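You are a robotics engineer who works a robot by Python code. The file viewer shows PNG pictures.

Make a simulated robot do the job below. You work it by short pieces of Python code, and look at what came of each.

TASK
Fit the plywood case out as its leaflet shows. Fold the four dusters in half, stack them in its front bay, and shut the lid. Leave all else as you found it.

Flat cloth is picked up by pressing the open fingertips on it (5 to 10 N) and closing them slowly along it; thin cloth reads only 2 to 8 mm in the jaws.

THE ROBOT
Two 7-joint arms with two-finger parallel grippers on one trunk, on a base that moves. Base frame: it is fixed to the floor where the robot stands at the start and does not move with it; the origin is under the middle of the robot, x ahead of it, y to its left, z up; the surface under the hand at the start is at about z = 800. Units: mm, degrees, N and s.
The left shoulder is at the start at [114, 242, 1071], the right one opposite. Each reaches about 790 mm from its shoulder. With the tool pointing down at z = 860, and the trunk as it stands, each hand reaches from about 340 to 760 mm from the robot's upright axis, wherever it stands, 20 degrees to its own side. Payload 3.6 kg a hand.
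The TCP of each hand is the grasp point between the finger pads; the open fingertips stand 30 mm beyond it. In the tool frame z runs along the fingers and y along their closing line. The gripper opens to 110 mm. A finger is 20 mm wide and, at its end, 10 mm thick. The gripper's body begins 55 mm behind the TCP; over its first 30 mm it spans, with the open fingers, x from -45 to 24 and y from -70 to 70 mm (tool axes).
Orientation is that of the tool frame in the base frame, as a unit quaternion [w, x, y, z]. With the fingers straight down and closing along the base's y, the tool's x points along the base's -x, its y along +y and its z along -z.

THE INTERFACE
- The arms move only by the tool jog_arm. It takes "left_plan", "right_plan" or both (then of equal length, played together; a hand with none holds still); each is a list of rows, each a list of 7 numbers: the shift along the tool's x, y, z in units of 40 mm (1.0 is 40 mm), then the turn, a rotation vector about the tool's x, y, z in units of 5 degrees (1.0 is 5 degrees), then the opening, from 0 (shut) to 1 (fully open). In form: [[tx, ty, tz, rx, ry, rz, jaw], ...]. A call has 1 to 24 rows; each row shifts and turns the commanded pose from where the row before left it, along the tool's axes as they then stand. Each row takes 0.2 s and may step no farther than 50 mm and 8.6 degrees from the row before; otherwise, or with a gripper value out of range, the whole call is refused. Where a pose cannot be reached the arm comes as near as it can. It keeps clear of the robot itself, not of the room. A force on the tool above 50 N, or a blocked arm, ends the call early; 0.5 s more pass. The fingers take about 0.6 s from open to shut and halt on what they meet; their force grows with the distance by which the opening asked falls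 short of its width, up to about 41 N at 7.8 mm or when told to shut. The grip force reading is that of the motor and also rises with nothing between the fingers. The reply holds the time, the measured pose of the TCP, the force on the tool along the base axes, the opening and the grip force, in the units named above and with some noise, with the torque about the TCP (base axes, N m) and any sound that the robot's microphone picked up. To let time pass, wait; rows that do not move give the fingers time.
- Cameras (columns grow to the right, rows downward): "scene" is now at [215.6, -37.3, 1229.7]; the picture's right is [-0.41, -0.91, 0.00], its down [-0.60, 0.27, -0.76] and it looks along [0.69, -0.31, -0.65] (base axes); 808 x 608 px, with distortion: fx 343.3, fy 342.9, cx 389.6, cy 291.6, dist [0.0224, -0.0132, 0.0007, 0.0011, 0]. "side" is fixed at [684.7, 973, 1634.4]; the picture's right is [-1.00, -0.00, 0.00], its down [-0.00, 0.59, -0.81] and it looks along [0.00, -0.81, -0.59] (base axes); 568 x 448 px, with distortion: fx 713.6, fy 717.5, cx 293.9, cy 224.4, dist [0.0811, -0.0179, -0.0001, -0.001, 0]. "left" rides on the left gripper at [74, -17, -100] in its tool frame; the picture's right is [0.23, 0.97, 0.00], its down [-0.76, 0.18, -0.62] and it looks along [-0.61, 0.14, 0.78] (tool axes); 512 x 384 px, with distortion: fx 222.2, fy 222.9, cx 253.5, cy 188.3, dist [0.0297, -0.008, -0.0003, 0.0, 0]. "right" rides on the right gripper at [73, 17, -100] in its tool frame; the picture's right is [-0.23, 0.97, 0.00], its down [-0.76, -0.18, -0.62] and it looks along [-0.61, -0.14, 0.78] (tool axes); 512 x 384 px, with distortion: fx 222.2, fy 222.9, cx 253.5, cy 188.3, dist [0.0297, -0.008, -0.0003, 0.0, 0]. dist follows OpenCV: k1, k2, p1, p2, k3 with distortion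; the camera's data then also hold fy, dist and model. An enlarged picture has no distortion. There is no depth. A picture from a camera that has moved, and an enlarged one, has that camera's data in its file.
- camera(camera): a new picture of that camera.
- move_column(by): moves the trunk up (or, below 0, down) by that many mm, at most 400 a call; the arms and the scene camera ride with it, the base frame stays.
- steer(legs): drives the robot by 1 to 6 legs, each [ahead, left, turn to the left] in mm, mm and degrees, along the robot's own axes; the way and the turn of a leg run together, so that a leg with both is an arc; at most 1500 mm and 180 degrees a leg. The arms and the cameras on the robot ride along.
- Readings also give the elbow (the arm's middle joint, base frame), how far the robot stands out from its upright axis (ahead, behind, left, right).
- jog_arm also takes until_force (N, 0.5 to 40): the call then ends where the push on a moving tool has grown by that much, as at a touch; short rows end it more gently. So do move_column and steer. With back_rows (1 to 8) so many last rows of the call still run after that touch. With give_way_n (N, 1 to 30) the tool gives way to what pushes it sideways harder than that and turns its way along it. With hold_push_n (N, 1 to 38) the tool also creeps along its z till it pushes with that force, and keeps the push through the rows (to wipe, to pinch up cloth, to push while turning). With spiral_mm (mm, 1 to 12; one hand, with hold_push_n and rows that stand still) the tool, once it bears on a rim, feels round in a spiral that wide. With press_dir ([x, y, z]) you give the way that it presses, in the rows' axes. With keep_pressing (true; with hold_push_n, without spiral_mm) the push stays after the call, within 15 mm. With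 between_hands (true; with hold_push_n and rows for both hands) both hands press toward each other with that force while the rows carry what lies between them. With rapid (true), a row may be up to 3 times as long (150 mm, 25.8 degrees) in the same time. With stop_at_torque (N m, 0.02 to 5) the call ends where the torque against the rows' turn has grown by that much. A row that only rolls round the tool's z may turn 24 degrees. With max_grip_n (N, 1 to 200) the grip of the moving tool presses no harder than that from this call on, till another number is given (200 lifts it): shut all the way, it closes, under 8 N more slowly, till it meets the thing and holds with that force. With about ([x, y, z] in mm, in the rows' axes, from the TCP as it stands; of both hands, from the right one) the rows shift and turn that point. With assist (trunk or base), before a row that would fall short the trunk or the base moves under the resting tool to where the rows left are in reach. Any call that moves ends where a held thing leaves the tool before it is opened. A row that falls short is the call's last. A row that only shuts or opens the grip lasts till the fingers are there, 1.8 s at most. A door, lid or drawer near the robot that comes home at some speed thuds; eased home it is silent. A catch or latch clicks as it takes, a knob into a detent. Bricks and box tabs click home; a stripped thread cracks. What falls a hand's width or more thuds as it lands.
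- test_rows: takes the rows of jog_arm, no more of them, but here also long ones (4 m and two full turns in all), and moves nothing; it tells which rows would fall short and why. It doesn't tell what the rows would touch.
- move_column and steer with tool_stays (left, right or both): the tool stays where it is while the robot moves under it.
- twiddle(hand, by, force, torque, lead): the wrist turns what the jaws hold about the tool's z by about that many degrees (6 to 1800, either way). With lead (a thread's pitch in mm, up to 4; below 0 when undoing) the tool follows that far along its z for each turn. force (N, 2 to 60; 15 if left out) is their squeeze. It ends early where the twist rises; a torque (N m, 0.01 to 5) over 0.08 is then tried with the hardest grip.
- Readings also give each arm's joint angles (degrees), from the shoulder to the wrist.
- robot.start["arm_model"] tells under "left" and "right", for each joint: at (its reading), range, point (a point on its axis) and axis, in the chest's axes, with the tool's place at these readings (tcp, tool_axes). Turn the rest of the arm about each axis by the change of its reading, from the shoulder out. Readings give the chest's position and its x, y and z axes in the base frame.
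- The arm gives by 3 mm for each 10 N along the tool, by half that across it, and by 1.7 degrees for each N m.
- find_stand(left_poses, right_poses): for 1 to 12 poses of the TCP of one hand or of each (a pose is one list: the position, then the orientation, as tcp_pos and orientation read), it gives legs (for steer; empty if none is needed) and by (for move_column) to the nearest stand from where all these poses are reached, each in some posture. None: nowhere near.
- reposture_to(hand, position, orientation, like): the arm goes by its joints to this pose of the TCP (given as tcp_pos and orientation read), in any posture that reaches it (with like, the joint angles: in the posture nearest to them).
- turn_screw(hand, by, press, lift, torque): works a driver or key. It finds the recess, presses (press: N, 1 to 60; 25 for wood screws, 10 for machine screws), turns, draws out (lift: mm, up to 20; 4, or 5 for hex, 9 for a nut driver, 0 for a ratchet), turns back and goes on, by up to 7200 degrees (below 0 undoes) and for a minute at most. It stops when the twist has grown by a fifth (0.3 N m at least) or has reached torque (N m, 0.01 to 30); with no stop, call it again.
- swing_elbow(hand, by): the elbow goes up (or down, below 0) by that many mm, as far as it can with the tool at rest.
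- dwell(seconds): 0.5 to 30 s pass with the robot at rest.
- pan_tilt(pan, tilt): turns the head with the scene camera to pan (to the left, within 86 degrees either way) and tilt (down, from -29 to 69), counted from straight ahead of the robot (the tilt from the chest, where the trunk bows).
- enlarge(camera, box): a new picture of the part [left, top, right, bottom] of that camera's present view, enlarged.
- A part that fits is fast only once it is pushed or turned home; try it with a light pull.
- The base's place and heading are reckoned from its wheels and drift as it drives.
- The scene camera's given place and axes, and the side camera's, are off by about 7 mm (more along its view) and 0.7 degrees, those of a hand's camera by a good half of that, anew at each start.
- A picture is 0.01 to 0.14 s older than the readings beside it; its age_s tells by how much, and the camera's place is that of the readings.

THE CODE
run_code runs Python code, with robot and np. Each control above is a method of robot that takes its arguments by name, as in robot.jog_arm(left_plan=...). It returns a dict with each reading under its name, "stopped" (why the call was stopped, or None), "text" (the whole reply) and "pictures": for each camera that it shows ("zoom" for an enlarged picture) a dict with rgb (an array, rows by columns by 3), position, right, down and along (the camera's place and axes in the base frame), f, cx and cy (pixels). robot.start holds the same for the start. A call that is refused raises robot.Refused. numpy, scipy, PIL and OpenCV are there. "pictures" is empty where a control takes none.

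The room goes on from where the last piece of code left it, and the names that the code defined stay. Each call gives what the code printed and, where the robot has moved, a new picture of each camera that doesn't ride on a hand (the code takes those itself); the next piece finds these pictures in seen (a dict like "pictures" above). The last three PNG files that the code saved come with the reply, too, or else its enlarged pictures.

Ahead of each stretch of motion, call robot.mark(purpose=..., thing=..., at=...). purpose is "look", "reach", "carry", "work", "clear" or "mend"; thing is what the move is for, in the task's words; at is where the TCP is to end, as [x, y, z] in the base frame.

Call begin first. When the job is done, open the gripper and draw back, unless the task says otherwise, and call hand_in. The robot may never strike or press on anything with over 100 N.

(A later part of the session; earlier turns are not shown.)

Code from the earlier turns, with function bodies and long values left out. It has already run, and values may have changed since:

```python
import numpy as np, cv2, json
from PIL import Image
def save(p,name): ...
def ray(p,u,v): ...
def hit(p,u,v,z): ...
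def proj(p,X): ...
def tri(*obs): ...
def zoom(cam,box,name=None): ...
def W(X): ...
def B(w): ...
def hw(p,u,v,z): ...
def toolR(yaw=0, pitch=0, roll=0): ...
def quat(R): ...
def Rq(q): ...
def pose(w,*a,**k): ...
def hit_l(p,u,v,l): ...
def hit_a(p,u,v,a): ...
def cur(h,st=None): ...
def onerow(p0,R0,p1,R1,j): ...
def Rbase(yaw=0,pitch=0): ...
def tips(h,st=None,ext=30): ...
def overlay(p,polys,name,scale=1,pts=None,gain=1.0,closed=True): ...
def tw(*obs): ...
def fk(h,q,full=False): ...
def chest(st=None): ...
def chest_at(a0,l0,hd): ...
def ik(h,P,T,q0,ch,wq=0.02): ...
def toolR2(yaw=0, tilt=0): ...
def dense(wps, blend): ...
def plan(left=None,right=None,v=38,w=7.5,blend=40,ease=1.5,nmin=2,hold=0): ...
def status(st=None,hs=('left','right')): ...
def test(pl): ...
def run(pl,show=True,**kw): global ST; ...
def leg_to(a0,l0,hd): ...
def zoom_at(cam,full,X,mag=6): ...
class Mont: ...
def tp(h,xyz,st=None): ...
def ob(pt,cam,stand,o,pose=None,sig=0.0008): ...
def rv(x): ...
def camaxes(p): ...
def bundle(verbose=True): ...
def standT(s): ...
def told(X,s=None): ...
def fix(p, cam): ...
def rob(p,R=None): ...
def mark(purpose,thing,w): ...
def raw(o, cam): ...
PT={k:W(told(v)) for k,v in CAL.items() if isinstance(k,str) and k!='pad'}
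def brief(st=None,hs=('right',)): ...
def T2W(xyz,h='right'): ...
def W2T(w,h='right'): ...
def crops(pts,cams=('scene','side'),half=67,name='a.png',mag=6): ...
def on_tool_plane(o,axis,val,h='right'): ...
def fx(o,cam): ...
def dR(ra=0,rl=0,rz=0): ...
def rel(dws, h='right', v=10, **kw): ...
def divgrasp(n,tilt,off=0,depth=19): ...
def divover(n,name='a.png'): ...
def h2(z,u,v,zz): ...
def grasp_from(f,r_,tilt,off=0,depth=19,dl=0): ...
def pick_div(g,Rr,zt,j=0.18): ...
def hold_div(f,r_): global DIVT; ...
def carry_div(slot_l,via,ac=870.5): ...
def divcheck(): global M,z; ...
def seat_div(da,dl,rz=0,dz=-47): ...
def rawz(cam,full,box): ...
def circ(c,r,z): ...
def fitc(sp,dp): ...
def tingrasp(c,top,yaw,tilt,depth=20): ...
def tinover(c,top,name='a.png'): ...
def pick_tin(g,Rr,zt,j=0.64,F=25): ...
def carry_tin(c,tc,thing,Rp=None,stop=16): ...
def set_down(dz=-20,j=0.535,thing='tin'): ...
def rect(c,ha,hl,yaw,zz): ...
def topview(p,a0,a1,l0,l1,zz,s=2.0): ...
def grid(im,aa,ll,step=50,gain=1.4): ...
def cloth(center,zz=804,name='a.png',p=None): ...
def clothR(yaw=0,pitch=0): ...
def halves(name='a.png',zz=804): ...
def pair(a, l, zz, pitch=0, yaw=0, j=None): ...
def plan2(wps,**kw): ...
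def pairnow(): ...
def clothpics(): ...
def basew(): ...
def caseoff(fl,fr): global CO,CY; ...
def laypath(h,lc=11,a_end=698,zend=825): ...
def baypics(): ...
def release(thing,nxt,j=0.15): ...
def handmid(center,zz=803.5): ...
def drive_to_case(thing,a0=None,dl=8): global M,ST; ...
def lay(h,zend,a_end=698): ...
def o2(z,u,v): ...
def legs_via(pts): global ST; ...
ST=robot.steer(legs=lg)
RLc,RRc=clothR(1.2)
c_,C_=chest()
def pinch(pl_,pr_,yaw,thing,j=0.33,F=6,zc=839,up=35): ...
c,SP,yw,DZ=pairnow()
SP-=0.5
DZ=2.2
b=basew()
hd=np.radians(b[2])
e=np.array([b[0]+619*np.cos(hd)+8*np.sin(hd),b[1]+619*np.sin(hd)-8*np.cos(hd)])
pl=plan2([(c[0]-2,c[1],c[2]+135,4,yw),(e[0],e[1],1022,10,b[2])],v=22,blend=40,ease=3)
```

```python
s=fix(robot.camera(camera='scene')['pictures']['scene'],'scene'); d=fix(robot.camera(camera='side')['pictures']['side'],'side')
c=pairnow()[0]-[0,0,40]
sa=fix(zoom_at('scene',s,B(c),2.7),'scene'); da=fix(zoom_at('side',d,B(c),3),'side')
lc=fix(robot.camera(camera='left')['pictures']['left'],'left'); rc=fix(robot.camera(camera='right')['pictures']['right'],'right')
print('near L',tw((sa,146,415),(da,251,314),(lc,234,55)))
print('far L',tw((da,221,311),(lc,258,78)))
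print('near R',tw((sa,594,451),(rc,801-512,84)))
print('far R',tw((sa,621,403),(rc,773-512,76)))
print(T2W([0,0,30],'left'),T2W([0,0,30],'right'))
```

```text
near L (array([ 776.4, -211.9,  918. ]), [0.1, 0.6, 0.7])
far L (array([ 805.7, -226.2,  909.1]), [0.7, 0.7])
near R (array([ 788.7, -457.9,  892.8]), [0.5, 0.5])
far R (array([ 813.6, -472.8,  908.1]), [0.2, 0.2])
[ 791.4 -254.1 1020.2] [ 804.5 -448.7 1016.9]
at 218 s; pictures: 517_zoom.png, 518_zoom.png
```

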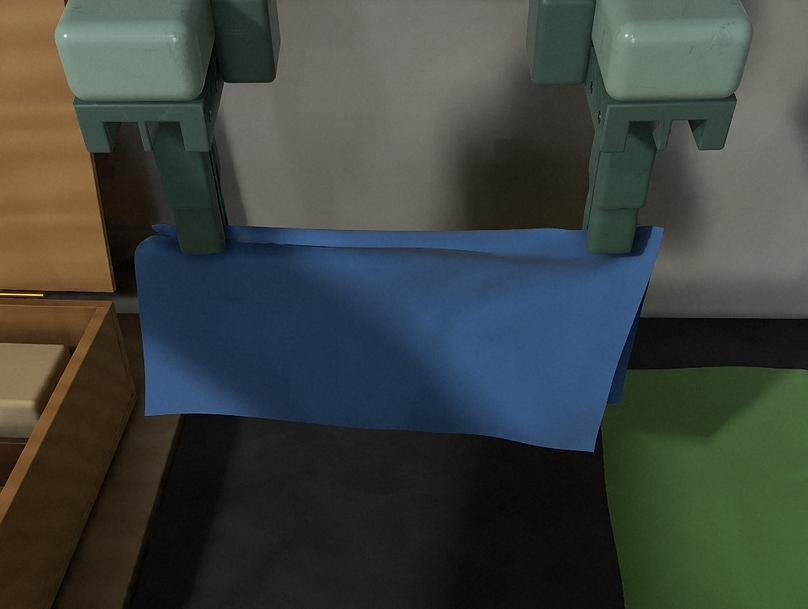

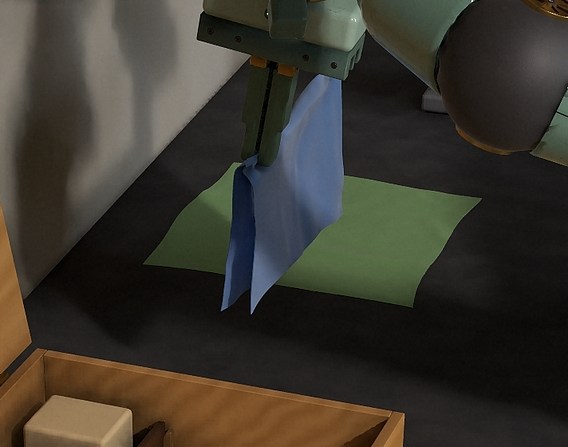

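```python
lg=legs_via([(62,-305,0),(64,20,0)]); print(lg)
mark('carry','blue duster',[682,-85,870])
ST=robot.steer(legs=lg); status()
M=crops({'FL':PT['FL'],'FR':PT['FR']},cams=('scene',),half=135)
```

```text
[[-114.18623427219508, 83.4417768089182, -3.799999999999996], [1.9999999999999785, 324.99999999999994, 0.0]]
left W [ 677.   110.8 1049.3] z [0.171, -0.008, -0.985] y [0.985, 0.003, 0.171] F [-0.3  0.5  0.2] M [-0.1, -0.02, -0.02] gap 1.6 grip 41.2 q [126.0, 18.0, -94.0, 72.0, 138.0, -113.0, 2.0] elbow [ 458.  328. 1184.]
right W [ 677.8  -83.5 1046.9] z [0.168, -0.019, -0.986] y [-0.986, -0.001, -0.168] F [ 0.1  0.1 -0.6] M [0.06, 0.02, 0.04] gap 1.6 grip 40.8 q [120.0, 19.0, -84.0, 73.0, 135.0, -124.0, 8.0] elbow [ 468. -296. 1157.]
t 221.0 base W [62.6 15.5] 0.2 chest [ 155.3   18.4 1080.5] stopped None
at 222 s; pictures: scene, side, a.png
```

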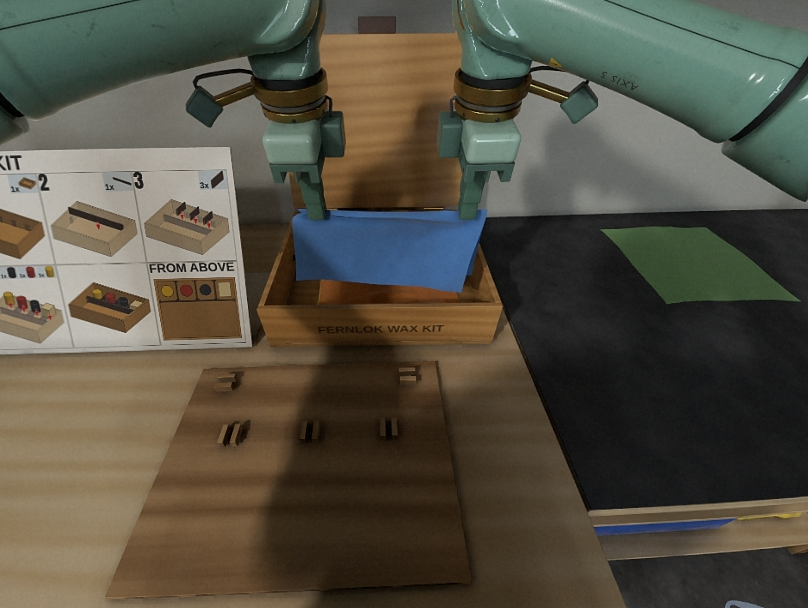

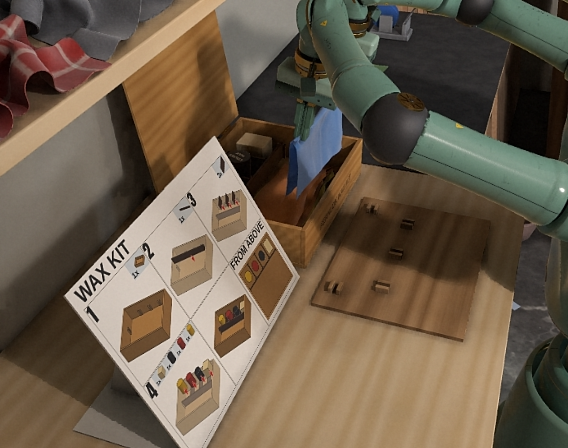

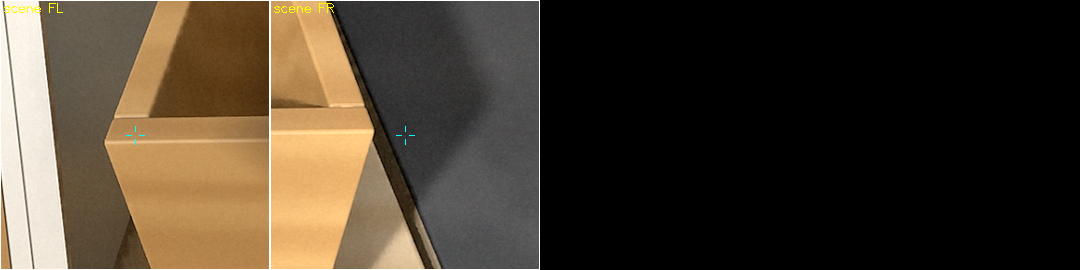

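```python
caseoff((105,142),(374,130))
def pair(a,l,zz,pitch=0,yaw=0,j=None,roll=0):
    RLc,RRc=clothR(yaw,pitch); e=np.array([-np.sin(np.radians(yaw)),np.cos(np.radians(yaw)),0])*SP/2
    c=np.array([a,l,zz],float); zt=W(RLc[:,2]); dz=(DZ+roll)/2
    return (B(c+e-30*zt+[0,0,dz]),RLc,j),(B(c-e-30*zt-[0,0,dz]),RRc,j)
def cw(a,zz,pit,roll=0,lc=7): return (a+CO[0],lc+CO[1],zz,pit,CY,None,roll)
w1=[cw(768,998,18,-5),cw(800,958,22,-10),cw(813,951,23,-10)]
w2=[cw(791,940,22,-10),cw(761,919,20,-8),cw(730,888,18,-4),cw(706,861,17),cw(688,842,17)]
if test(plan2(w1+w2,v=22,blend=10)):
    run(plan2(w1,v=20,blend=20,ease=2),show=False)
    if not ST['stopped']: run(plan2(w2,v=14,blend=12,ease=1,hold=1))
baypics()
```

```text
[635.3 208.1 890.1] [ 640.3 -149.1  890.1] offset [-0.3  6.8  0. ] yaw 0.8019602159332151
16 rows: every row is in reach
>> ["left joints allow a turn about the tool's z of: [150.0, -200.0]", "right joints allow a turn about the tool's z of: [200.0, -150.0]"]
>> ["left joints allow a turn about the tool's z of: [180.0, -190.0]", "right joints allow a turn about the tool's z of: [170.0, -180.0]"]
left W [676.4 111.1 871.9] z [0.29, 0.002, -0.957] y [0.957, 0.017, 0.29] F [-0.2  0.6  0.2] M [-0.09, -0.01, -0.03] gap 1.6 grip 41.1 q [108.0, 23.0, -99.0, 88.0, 104.0, -91.0, 5.0] elbow [ 470.  356. 1089.]
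right W [680.3 -83.5 869.8] z [0.29, -0.003, -0.957] y [-0.957, -0.013, -0.29] F [ 0.3  0.  -0.1] M [0.04, 0.06, 0.03] gap 1.6 grip 40.9 q [99.0, 25.0, -85.0, 88.0, 101.0, -102.0, 5.0] elbow [ 468. -326. 1045.]
t 227.5 base W [62.6 15.5] 0.2 chest [ 155.1   18.  1080.5] stopped None
left joints allow a turn about the tool's z of [180.0, -190.0]
right joints allow a turn about the tool's z of [170.0, -180.0]
at 228 s; pictures: scene, side, b.png, a.png, c.png
```

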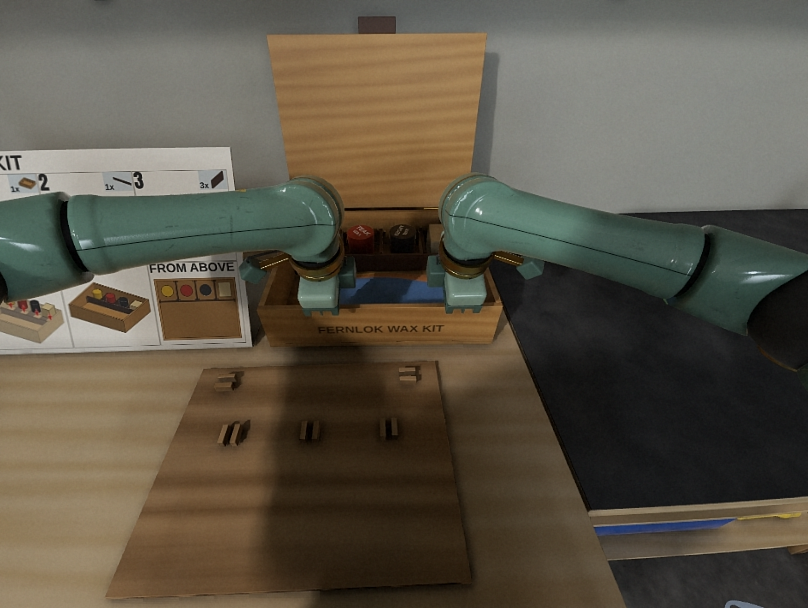

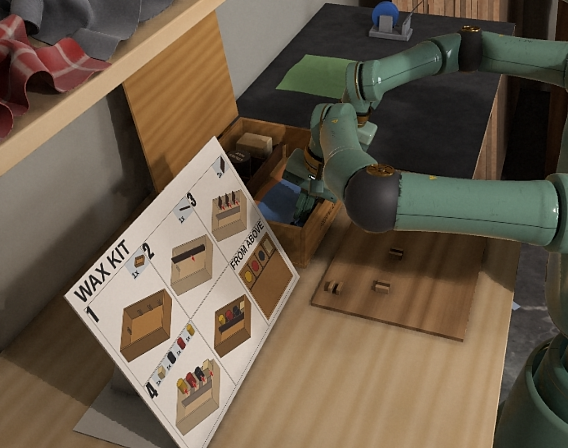

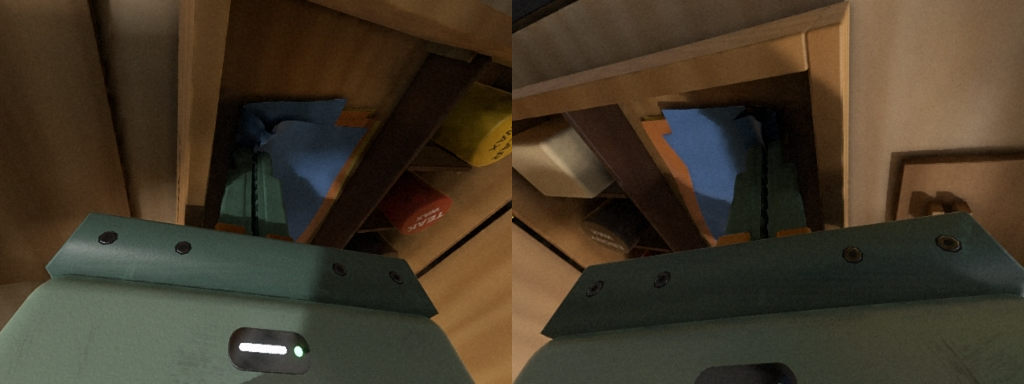

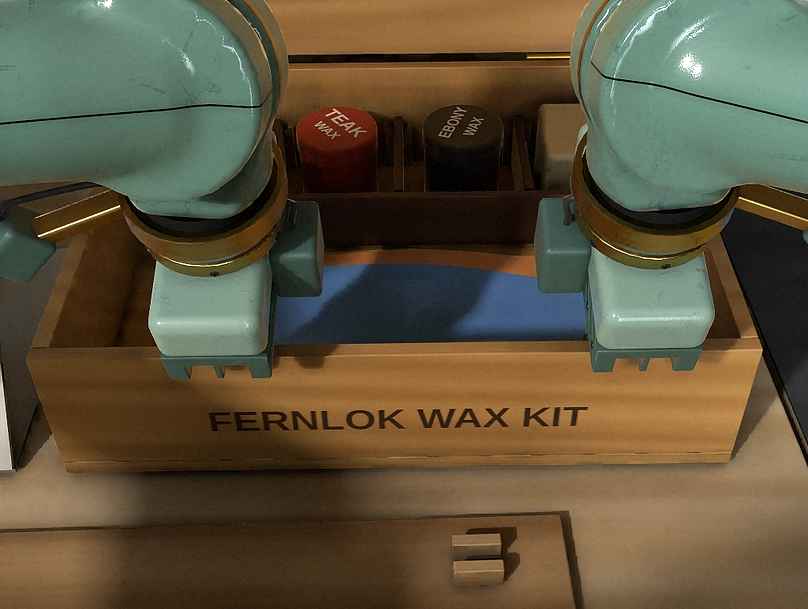

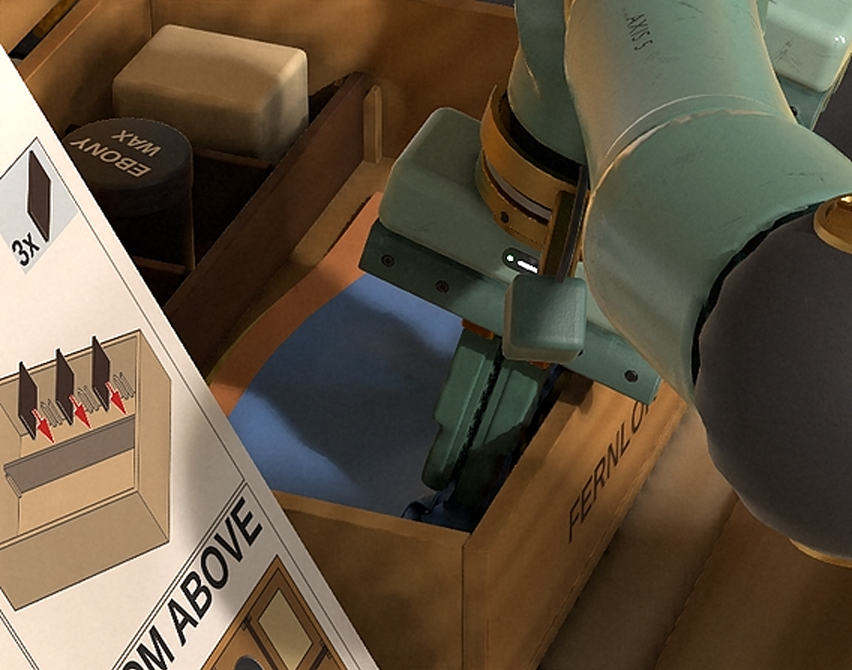

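```python
zl=fix(zoom('left',[200,70,400,220]),'left'); zr=fix(zoom('right',[110,70,310,220]),'right')
overlay(zl,[],'a.png',2,gain=2.8); overlay(zr,[],'b.png',2,gain=2.8)
ims=[]
for p,l0,l1 in((zl,80,180),(zr,-150,-50)):
    im,aa,ll=topview(p,640,825,l0,l1,824,4); ims.append(grid(im,aa,ll,20,2.8))
Image.fromarray(np.hstack(ims)).save('c.png')
```

```text
at 228 s; pictures: a.png, b.png, c.png
```

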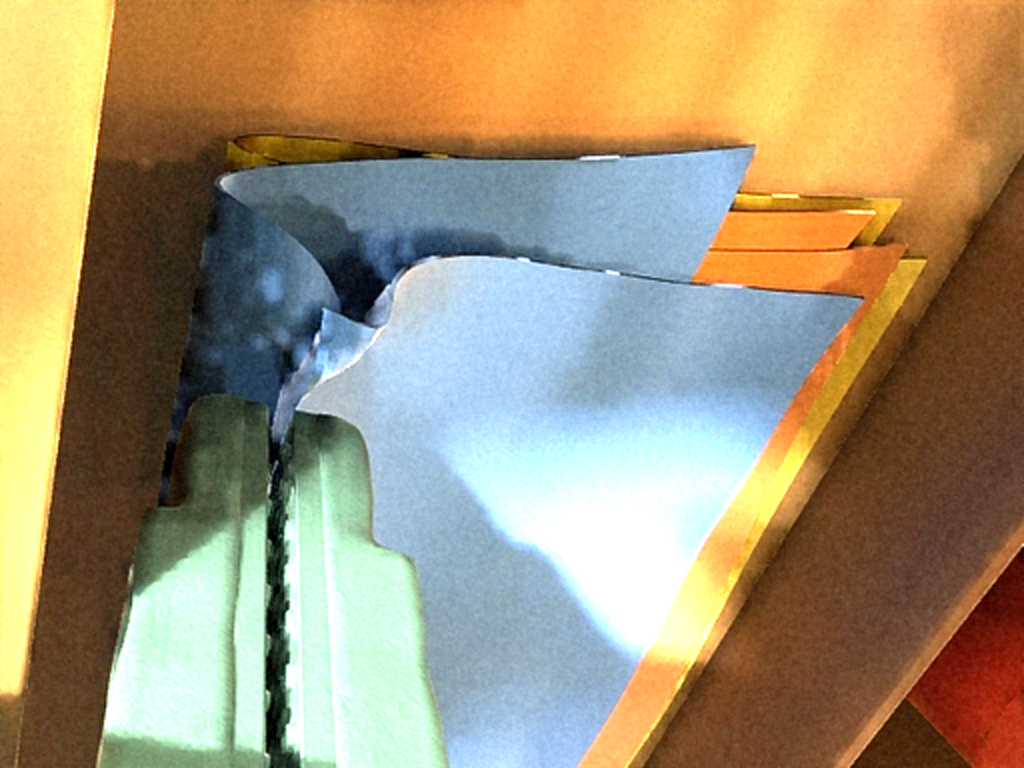

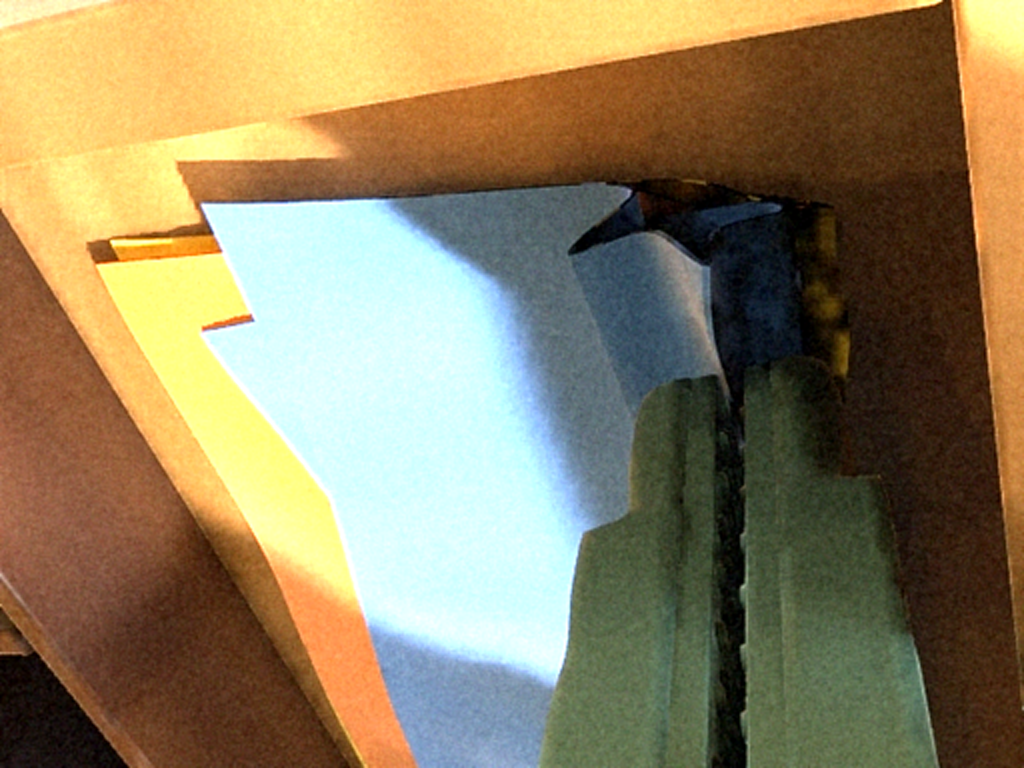

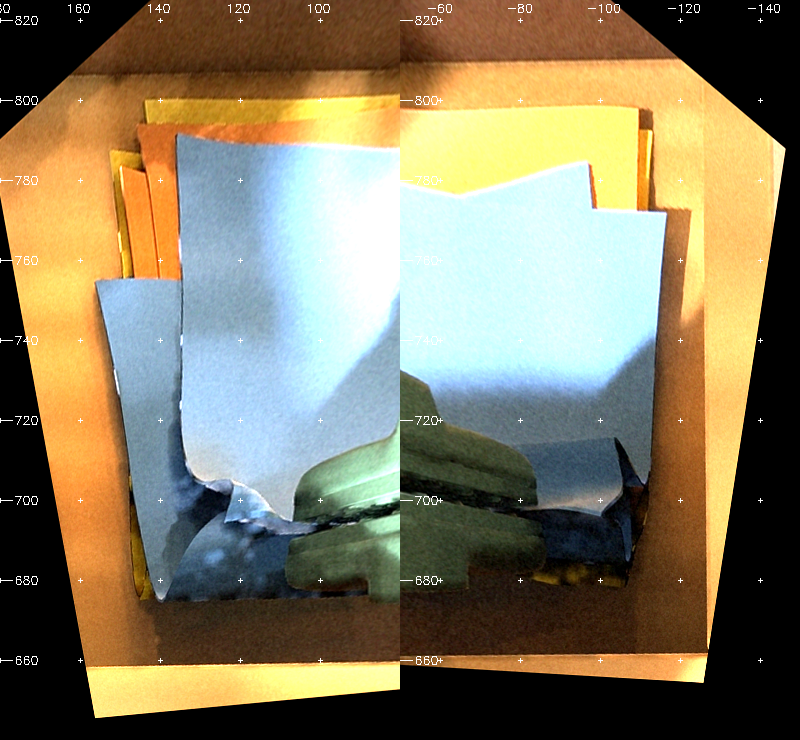

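```python
mark('mend','blue duster',[790,-85,990])
w=[cw(720,885,18,-4),cw(770,945,20,-14),cw(803,966,22,-18)]
pl=plan2(w,v=18,blend=25,ease=2,hold=3)
if test(pl): run(pl)
s=fix(robot.camera(camera='scene')['pictures']['scene'],'scene')
sa=fix(zoom_at('scene',s,B([800,15,890]),3.5),'scene'); overlay(sa,[],'a.png',gain=1.4)
zl=fix(zoom('left',[160,20,340,200]),'left'); zr=fix(zoom('right',[170,20,350,200]),'right')
overlay(zl,[],'b.png',2,gain=2.2); overlay(zr,[],'c.png',2,gain=2.2)
```

```text
15 rows: every row is in reach
>> ['left_mean force: [0.09, 0.57, 0.3]', 'right_mean force: [0.2, 0.2, -0.36]', "left joints allow a turn about the tool's z of: [150.0, -200.0]", "right joints allow a turn about the tool's z of: [200.0, -150.0]"]
left W [790.2 111.4 985.6] z [0.377, -0.008, -0.926] y [0.926, 0.008, 0.377] F [-0.2  0.7  0.3] M [-0.11, 0.01, -0.05] gap 1.6 grip 40.8 q [114.0, 8.0, -89.0, 48.0, 110.0, -96.0, -20.0] elbow [ 482.  276. 1124.]
right W [ 792.5  -83.9 1001.8] z [0.374, 0.006, -0.928] y [-0.927, -0.015, -0.374] F [-0.1  0.4 -0.4] M [-0.01, -0.0, 0.01] gap 1.6 grip 40.9 q [110.0, 8.0, -76.0, 47.0, 104.0, -105.0, -20.0] elbow [ 485. -240. 1112.]
t 230.6 base W [62.6 15.5] 0.2 chest [ 155.2   17.9 1080.5] stopped None
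left_mean force [0.09, 0.57, 0.3]
right_mean force [0.2, 0.2, -0.36]
left joints allow a turn about the tool's z of [150.0, -200.0]
right joints allow a turn about the tool's z of [200.0, -150.0]
at 231 s; pictures: scene, side, a.png, b.png, c.png
```

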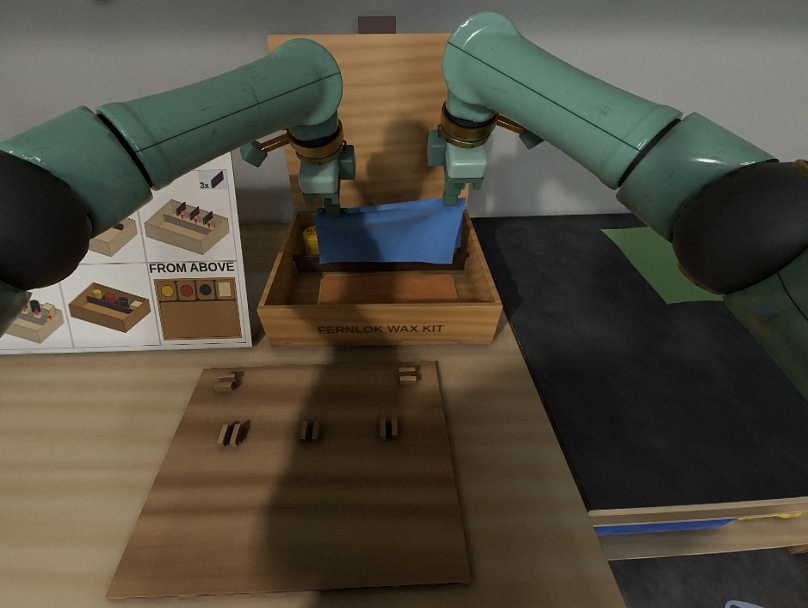

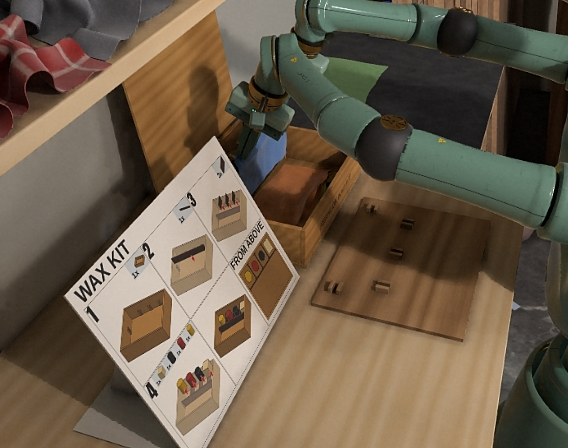

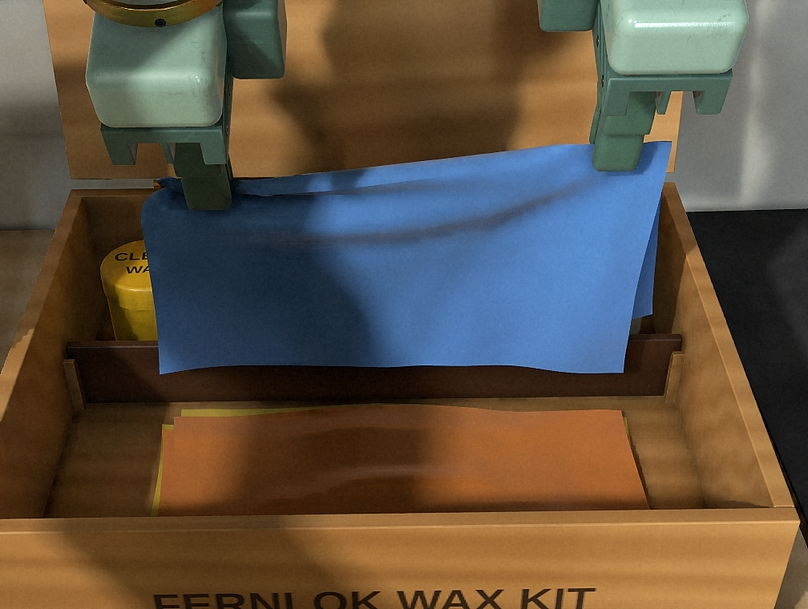

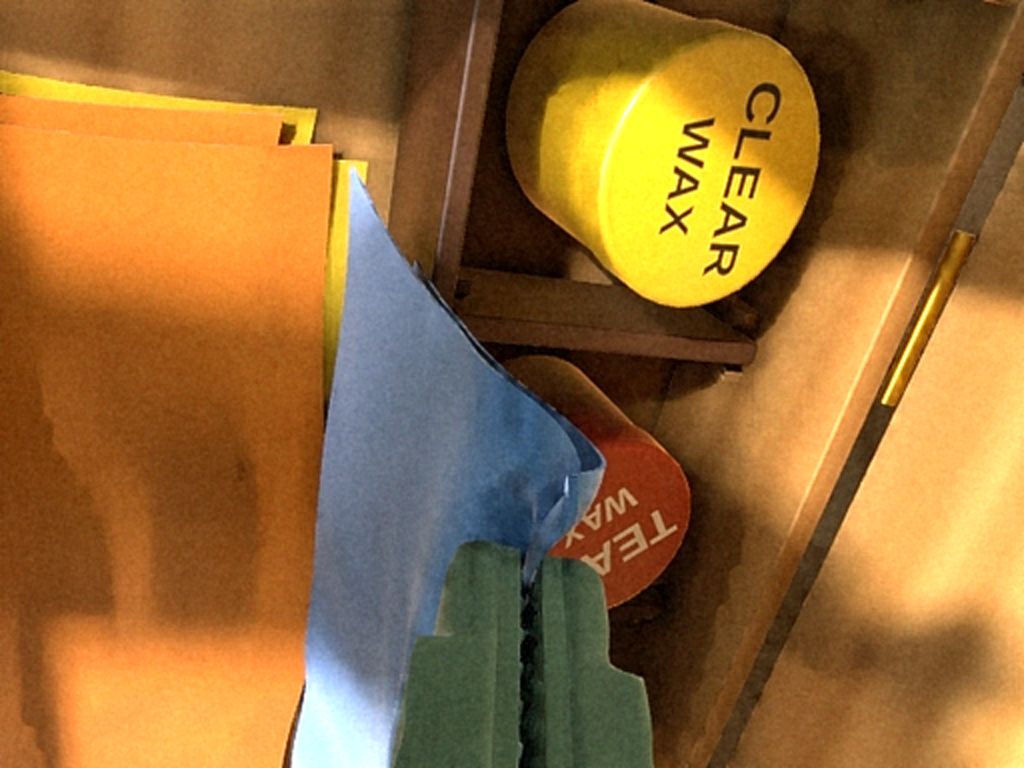

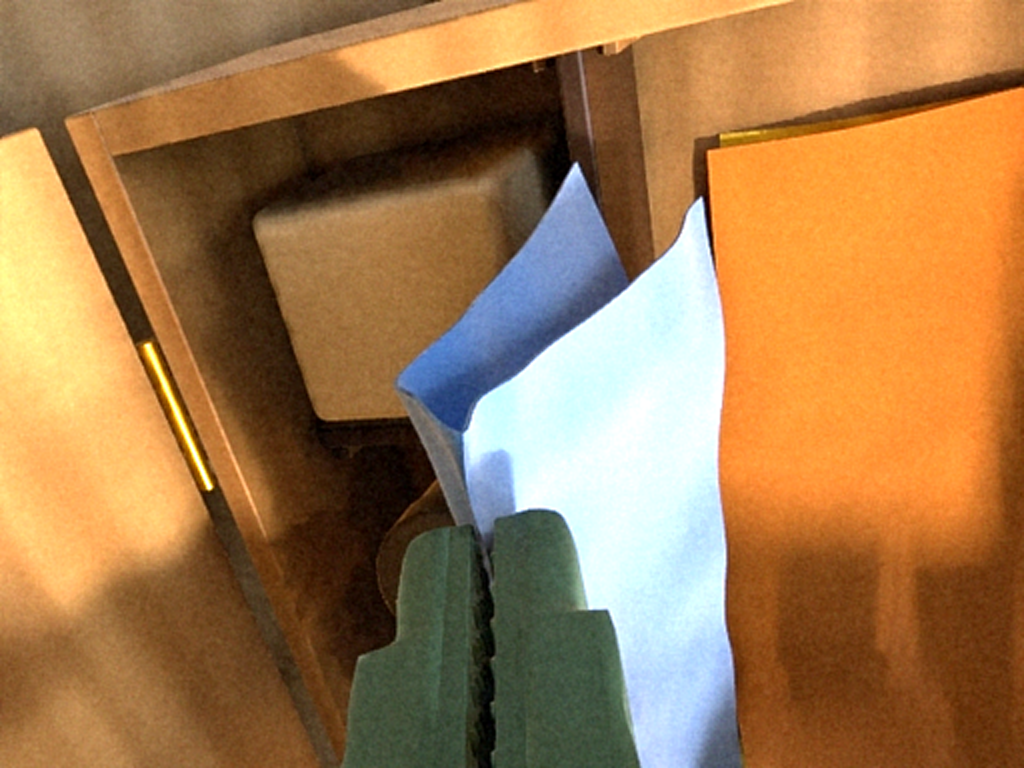

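```python
print('near L',tw((sa,160,374),o2(zl,353,166)),'near R',tw((sa,624,373),o2(zr,701,197)),'far R',tw((sa,652,314),o2(zr,577,162)))
print('far L',[h2(zl,415,262,zz) for zz in (845,852)])
print('near mid',hit_a(sa,400,365,795),pairnow(),CO)
```

```text
near L (array([795.1, 146.4, 850.5]), [0.2, 0.2]) near R (array([ 799.3, -103.2,  846.5]), [0.3, 0.3]) far R (array([ 818.7, -118.3,  871.2]), [0.6, 0.6])
far L [array([813.7, 127.9, 845. ]), array([811.2, 129.8, 852. ])]
near mid [795.   17.9 856. ] (array([802.6,  13.7, 965.9]), 194.95546775813847, 0.6255259822479026, np.float64(-16.1550461541201)) [-0.3  6.8  0. ]
at 231 s; pictures: none, as the robot has not moved
```

```python
w1=[cw(807,950,23,-18),cw(817,938,24,-18)]
w2=[cw(800,923,23,-17),cw(765,893,21,-12),cw(728,865,19,-6),cw(704,849,18,-2),cw(692,843,17)]
if test(plan2(w1+w2,v=22,blend=5)):
    run(plan2(w1,v=9,blend=8,ease=1),show=False)
    if not ST['stopped']: run(plan2(w2,v=13,blend=12,ease=1,hold=1))
def cornerpics():
    global zl,zr
    zl=fix(zoom('left',[200,70,400,220]),'left'); zr=fix(zoom('right',[110,70,310,220]),'right')
    overlay(zl,[],'a.png',2,gain=2.6); overlay(zr,[],'b.png',2,gain=2.4)
    ims=[]
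    for p,l0,l1 in((zl,80,180),(zr,-150,-50)):
        im,aa,ll=topview(p,640,825,l0,l1,824,4); ims.append(grid(im,aa,ll,20,2.5))
    Image.fromarray(np.hstack(ims)).save('c.png')
cornerpics()
```

```text
11 rows: every row is in reach
>> ["left joints allow a turn about the tool's z of: [150.0, -200.0]", "right joints allow a turn about the tool's z of: [200.0, -150.0]"]
>> ["left joints allow a turn about the tool's z of: [180.0, -190.0]", "right joints allow a turn about the tool's z of: [170.0, -170.0]"]
left W [682.2 112.3 872.3] z [0.291, -0.001, -0.957] y [0.957, 0.017, 0.291] F [-0.1  0.5  0.1] M [-0.09, -0.01, -0.03] gap 1.6 grip 41.1 q [109.0, 23.0, -100.0, 86.0, 105.0, -89.0, 4.0] elbow [ 471.  354. 1092.]
right W [684.5 -83.2 871.5] z [0.291, -0.002, -0.957] y [-0.957, -0.01, -0.291] F [ 0.2  0.4 -0.4] M [-0.01, 0.01, 0.01] gap 1.6 grip 41.4 q [99.0, 24.0, -85.0, 87.0, 101.0, -102.0, 4.0] elbow [ 470. -325. 1046.]
t 235.5 base W [62.6 15.5] 0.2 chest [ 155.4   18.  1080. ] stopped None
left joints allow a turn about the tool's z of [180.0, -190.0]
right joints allow a turn about the tool's z of [170.0, -170.0]
at 236 s; pictures: scene, side, a.png, b.png, c.png
```

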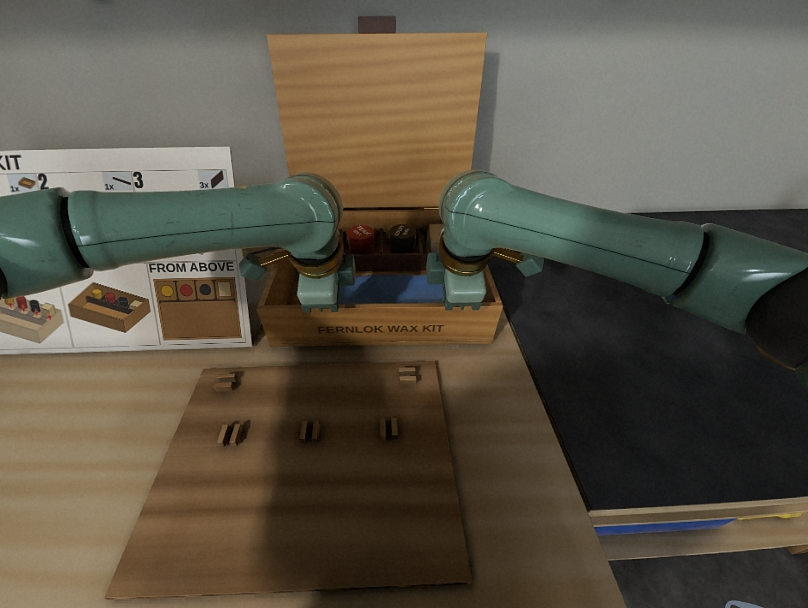

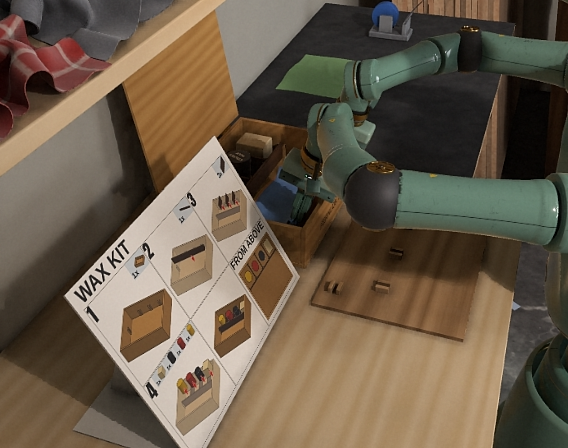

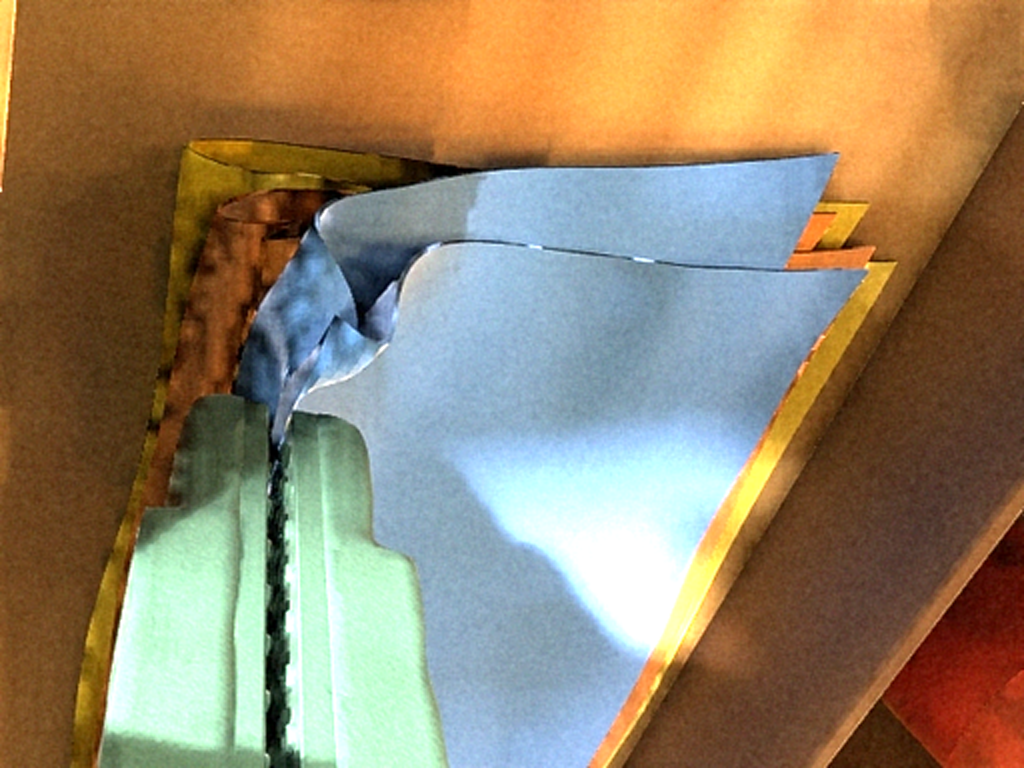

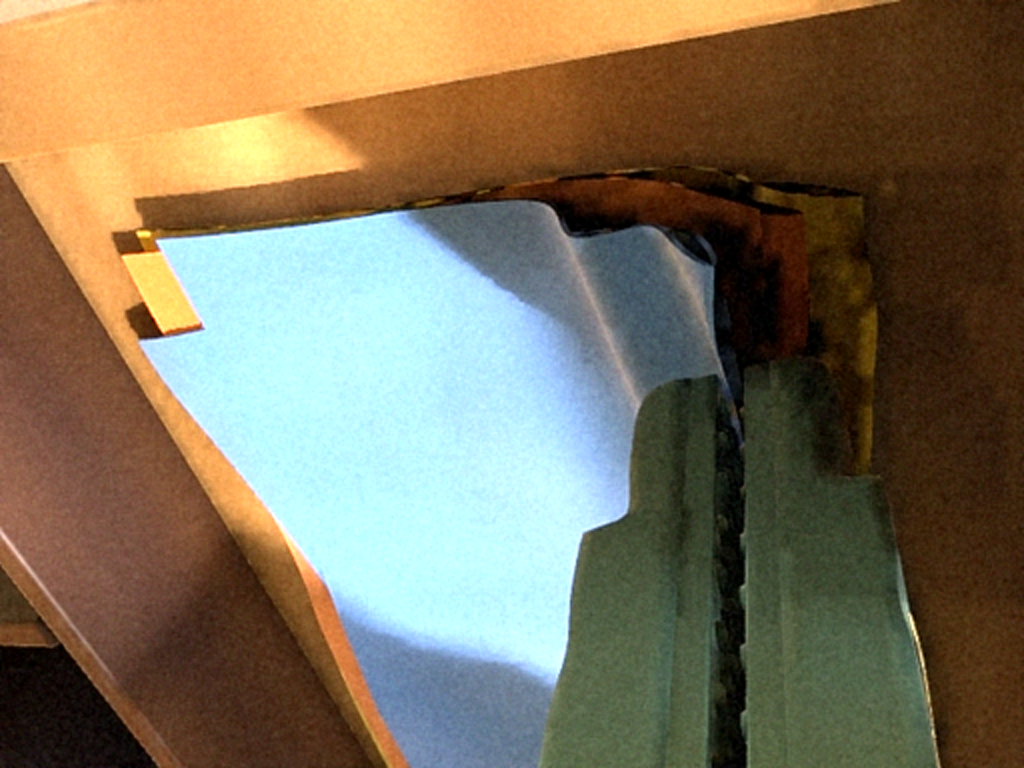

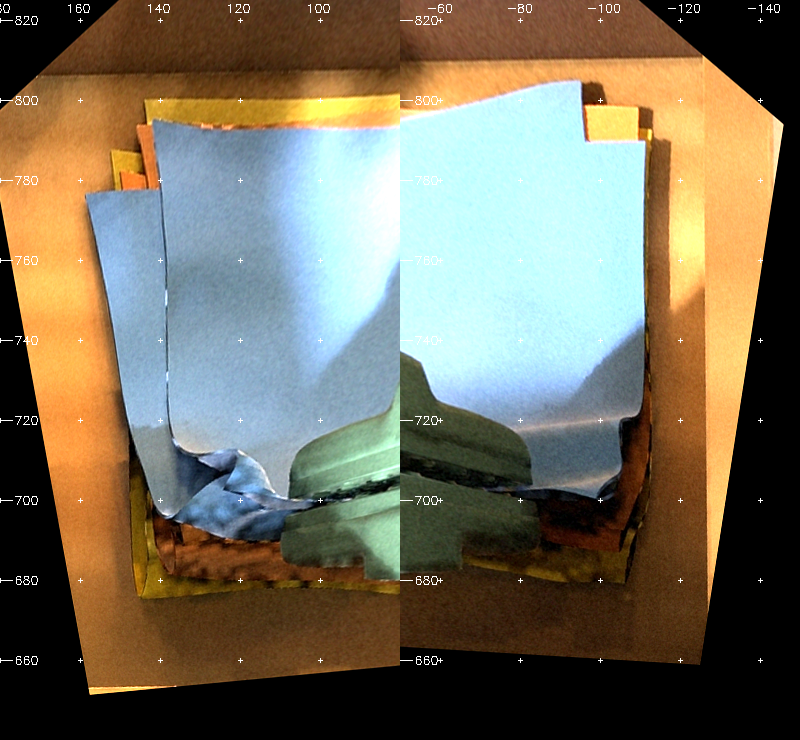

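```python
b=basew()
release('blue duster',(700,b[1],950,0,0,0.40))
zl=fix(zoom('left',[200,60,370,240]),'left'); zr=fix(zoom('right',[130,40,320,240]),'right')
overlay(zl,[],'a.png',2,gain=2.0); overlay(zr,[],'b.png',2,gain=1.6)
dz=fix(zoom('side',[255,150,350,235]),'side'); overlay(dz,[],'c.png',1.6,gain=2.0)
```

```text
>> ['left_mean force: [-0.02, 0.76, 0.25]', 'right_mean force: [0.11, 0.08, -0.27]', "left joints allow a turn about the tool's z of: [180.0, -190.0]", "right joints allow a turn about the tool's z of: [170.0, -170.0]"]
gaps 16.8 16.8 [-0.4  0.7  0.2] [ 0.2  0.2 -0.3]
8 rows: every row is in reach
>> ["left joints allow a turn about the tool's z of: [190.0, -190.0]", "right joints allow a turn about the tool's z of: [200.0, -190.0]"]
left W [700.  112.7 981.2] z [0.001, 0.002, -1.0] y [1.0, -0.003, 0.001] F [-0.4  0.1  0. ] M [-0.03, -0.04, -0.01] gap 42.5 grip 0.0 q [119.0, 12.0, -97.0, 57.0, 141.0, -115.0, -7.0] elbow [ 476.  295. 1145.]
right W [700.5 -82.3 978.5] z [0.002, 0.006, -1.0] y [-1.0, -0.004, -0.002] F [ 0.2  0.2 -0.1] M [0.01, 0.01, 0.02] gap 42.5 grip 0.1 q [113.0, 14.0, -85.0, 59.0, 136.0, -124.0, -1.0] elbow [ 482. -268. 1119.]
t 238.4 base W [62.6 15.5] 0.2 chest [ 155.4   18.  1080. ] stopped None
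left joints allow a turn about the tool's z of [190.0, -190.0]
right joints allow a turn about the tool's z of [200.0, -190.0]
at 238 s; pictures: scene, side, a.png, b.png, c.png
```

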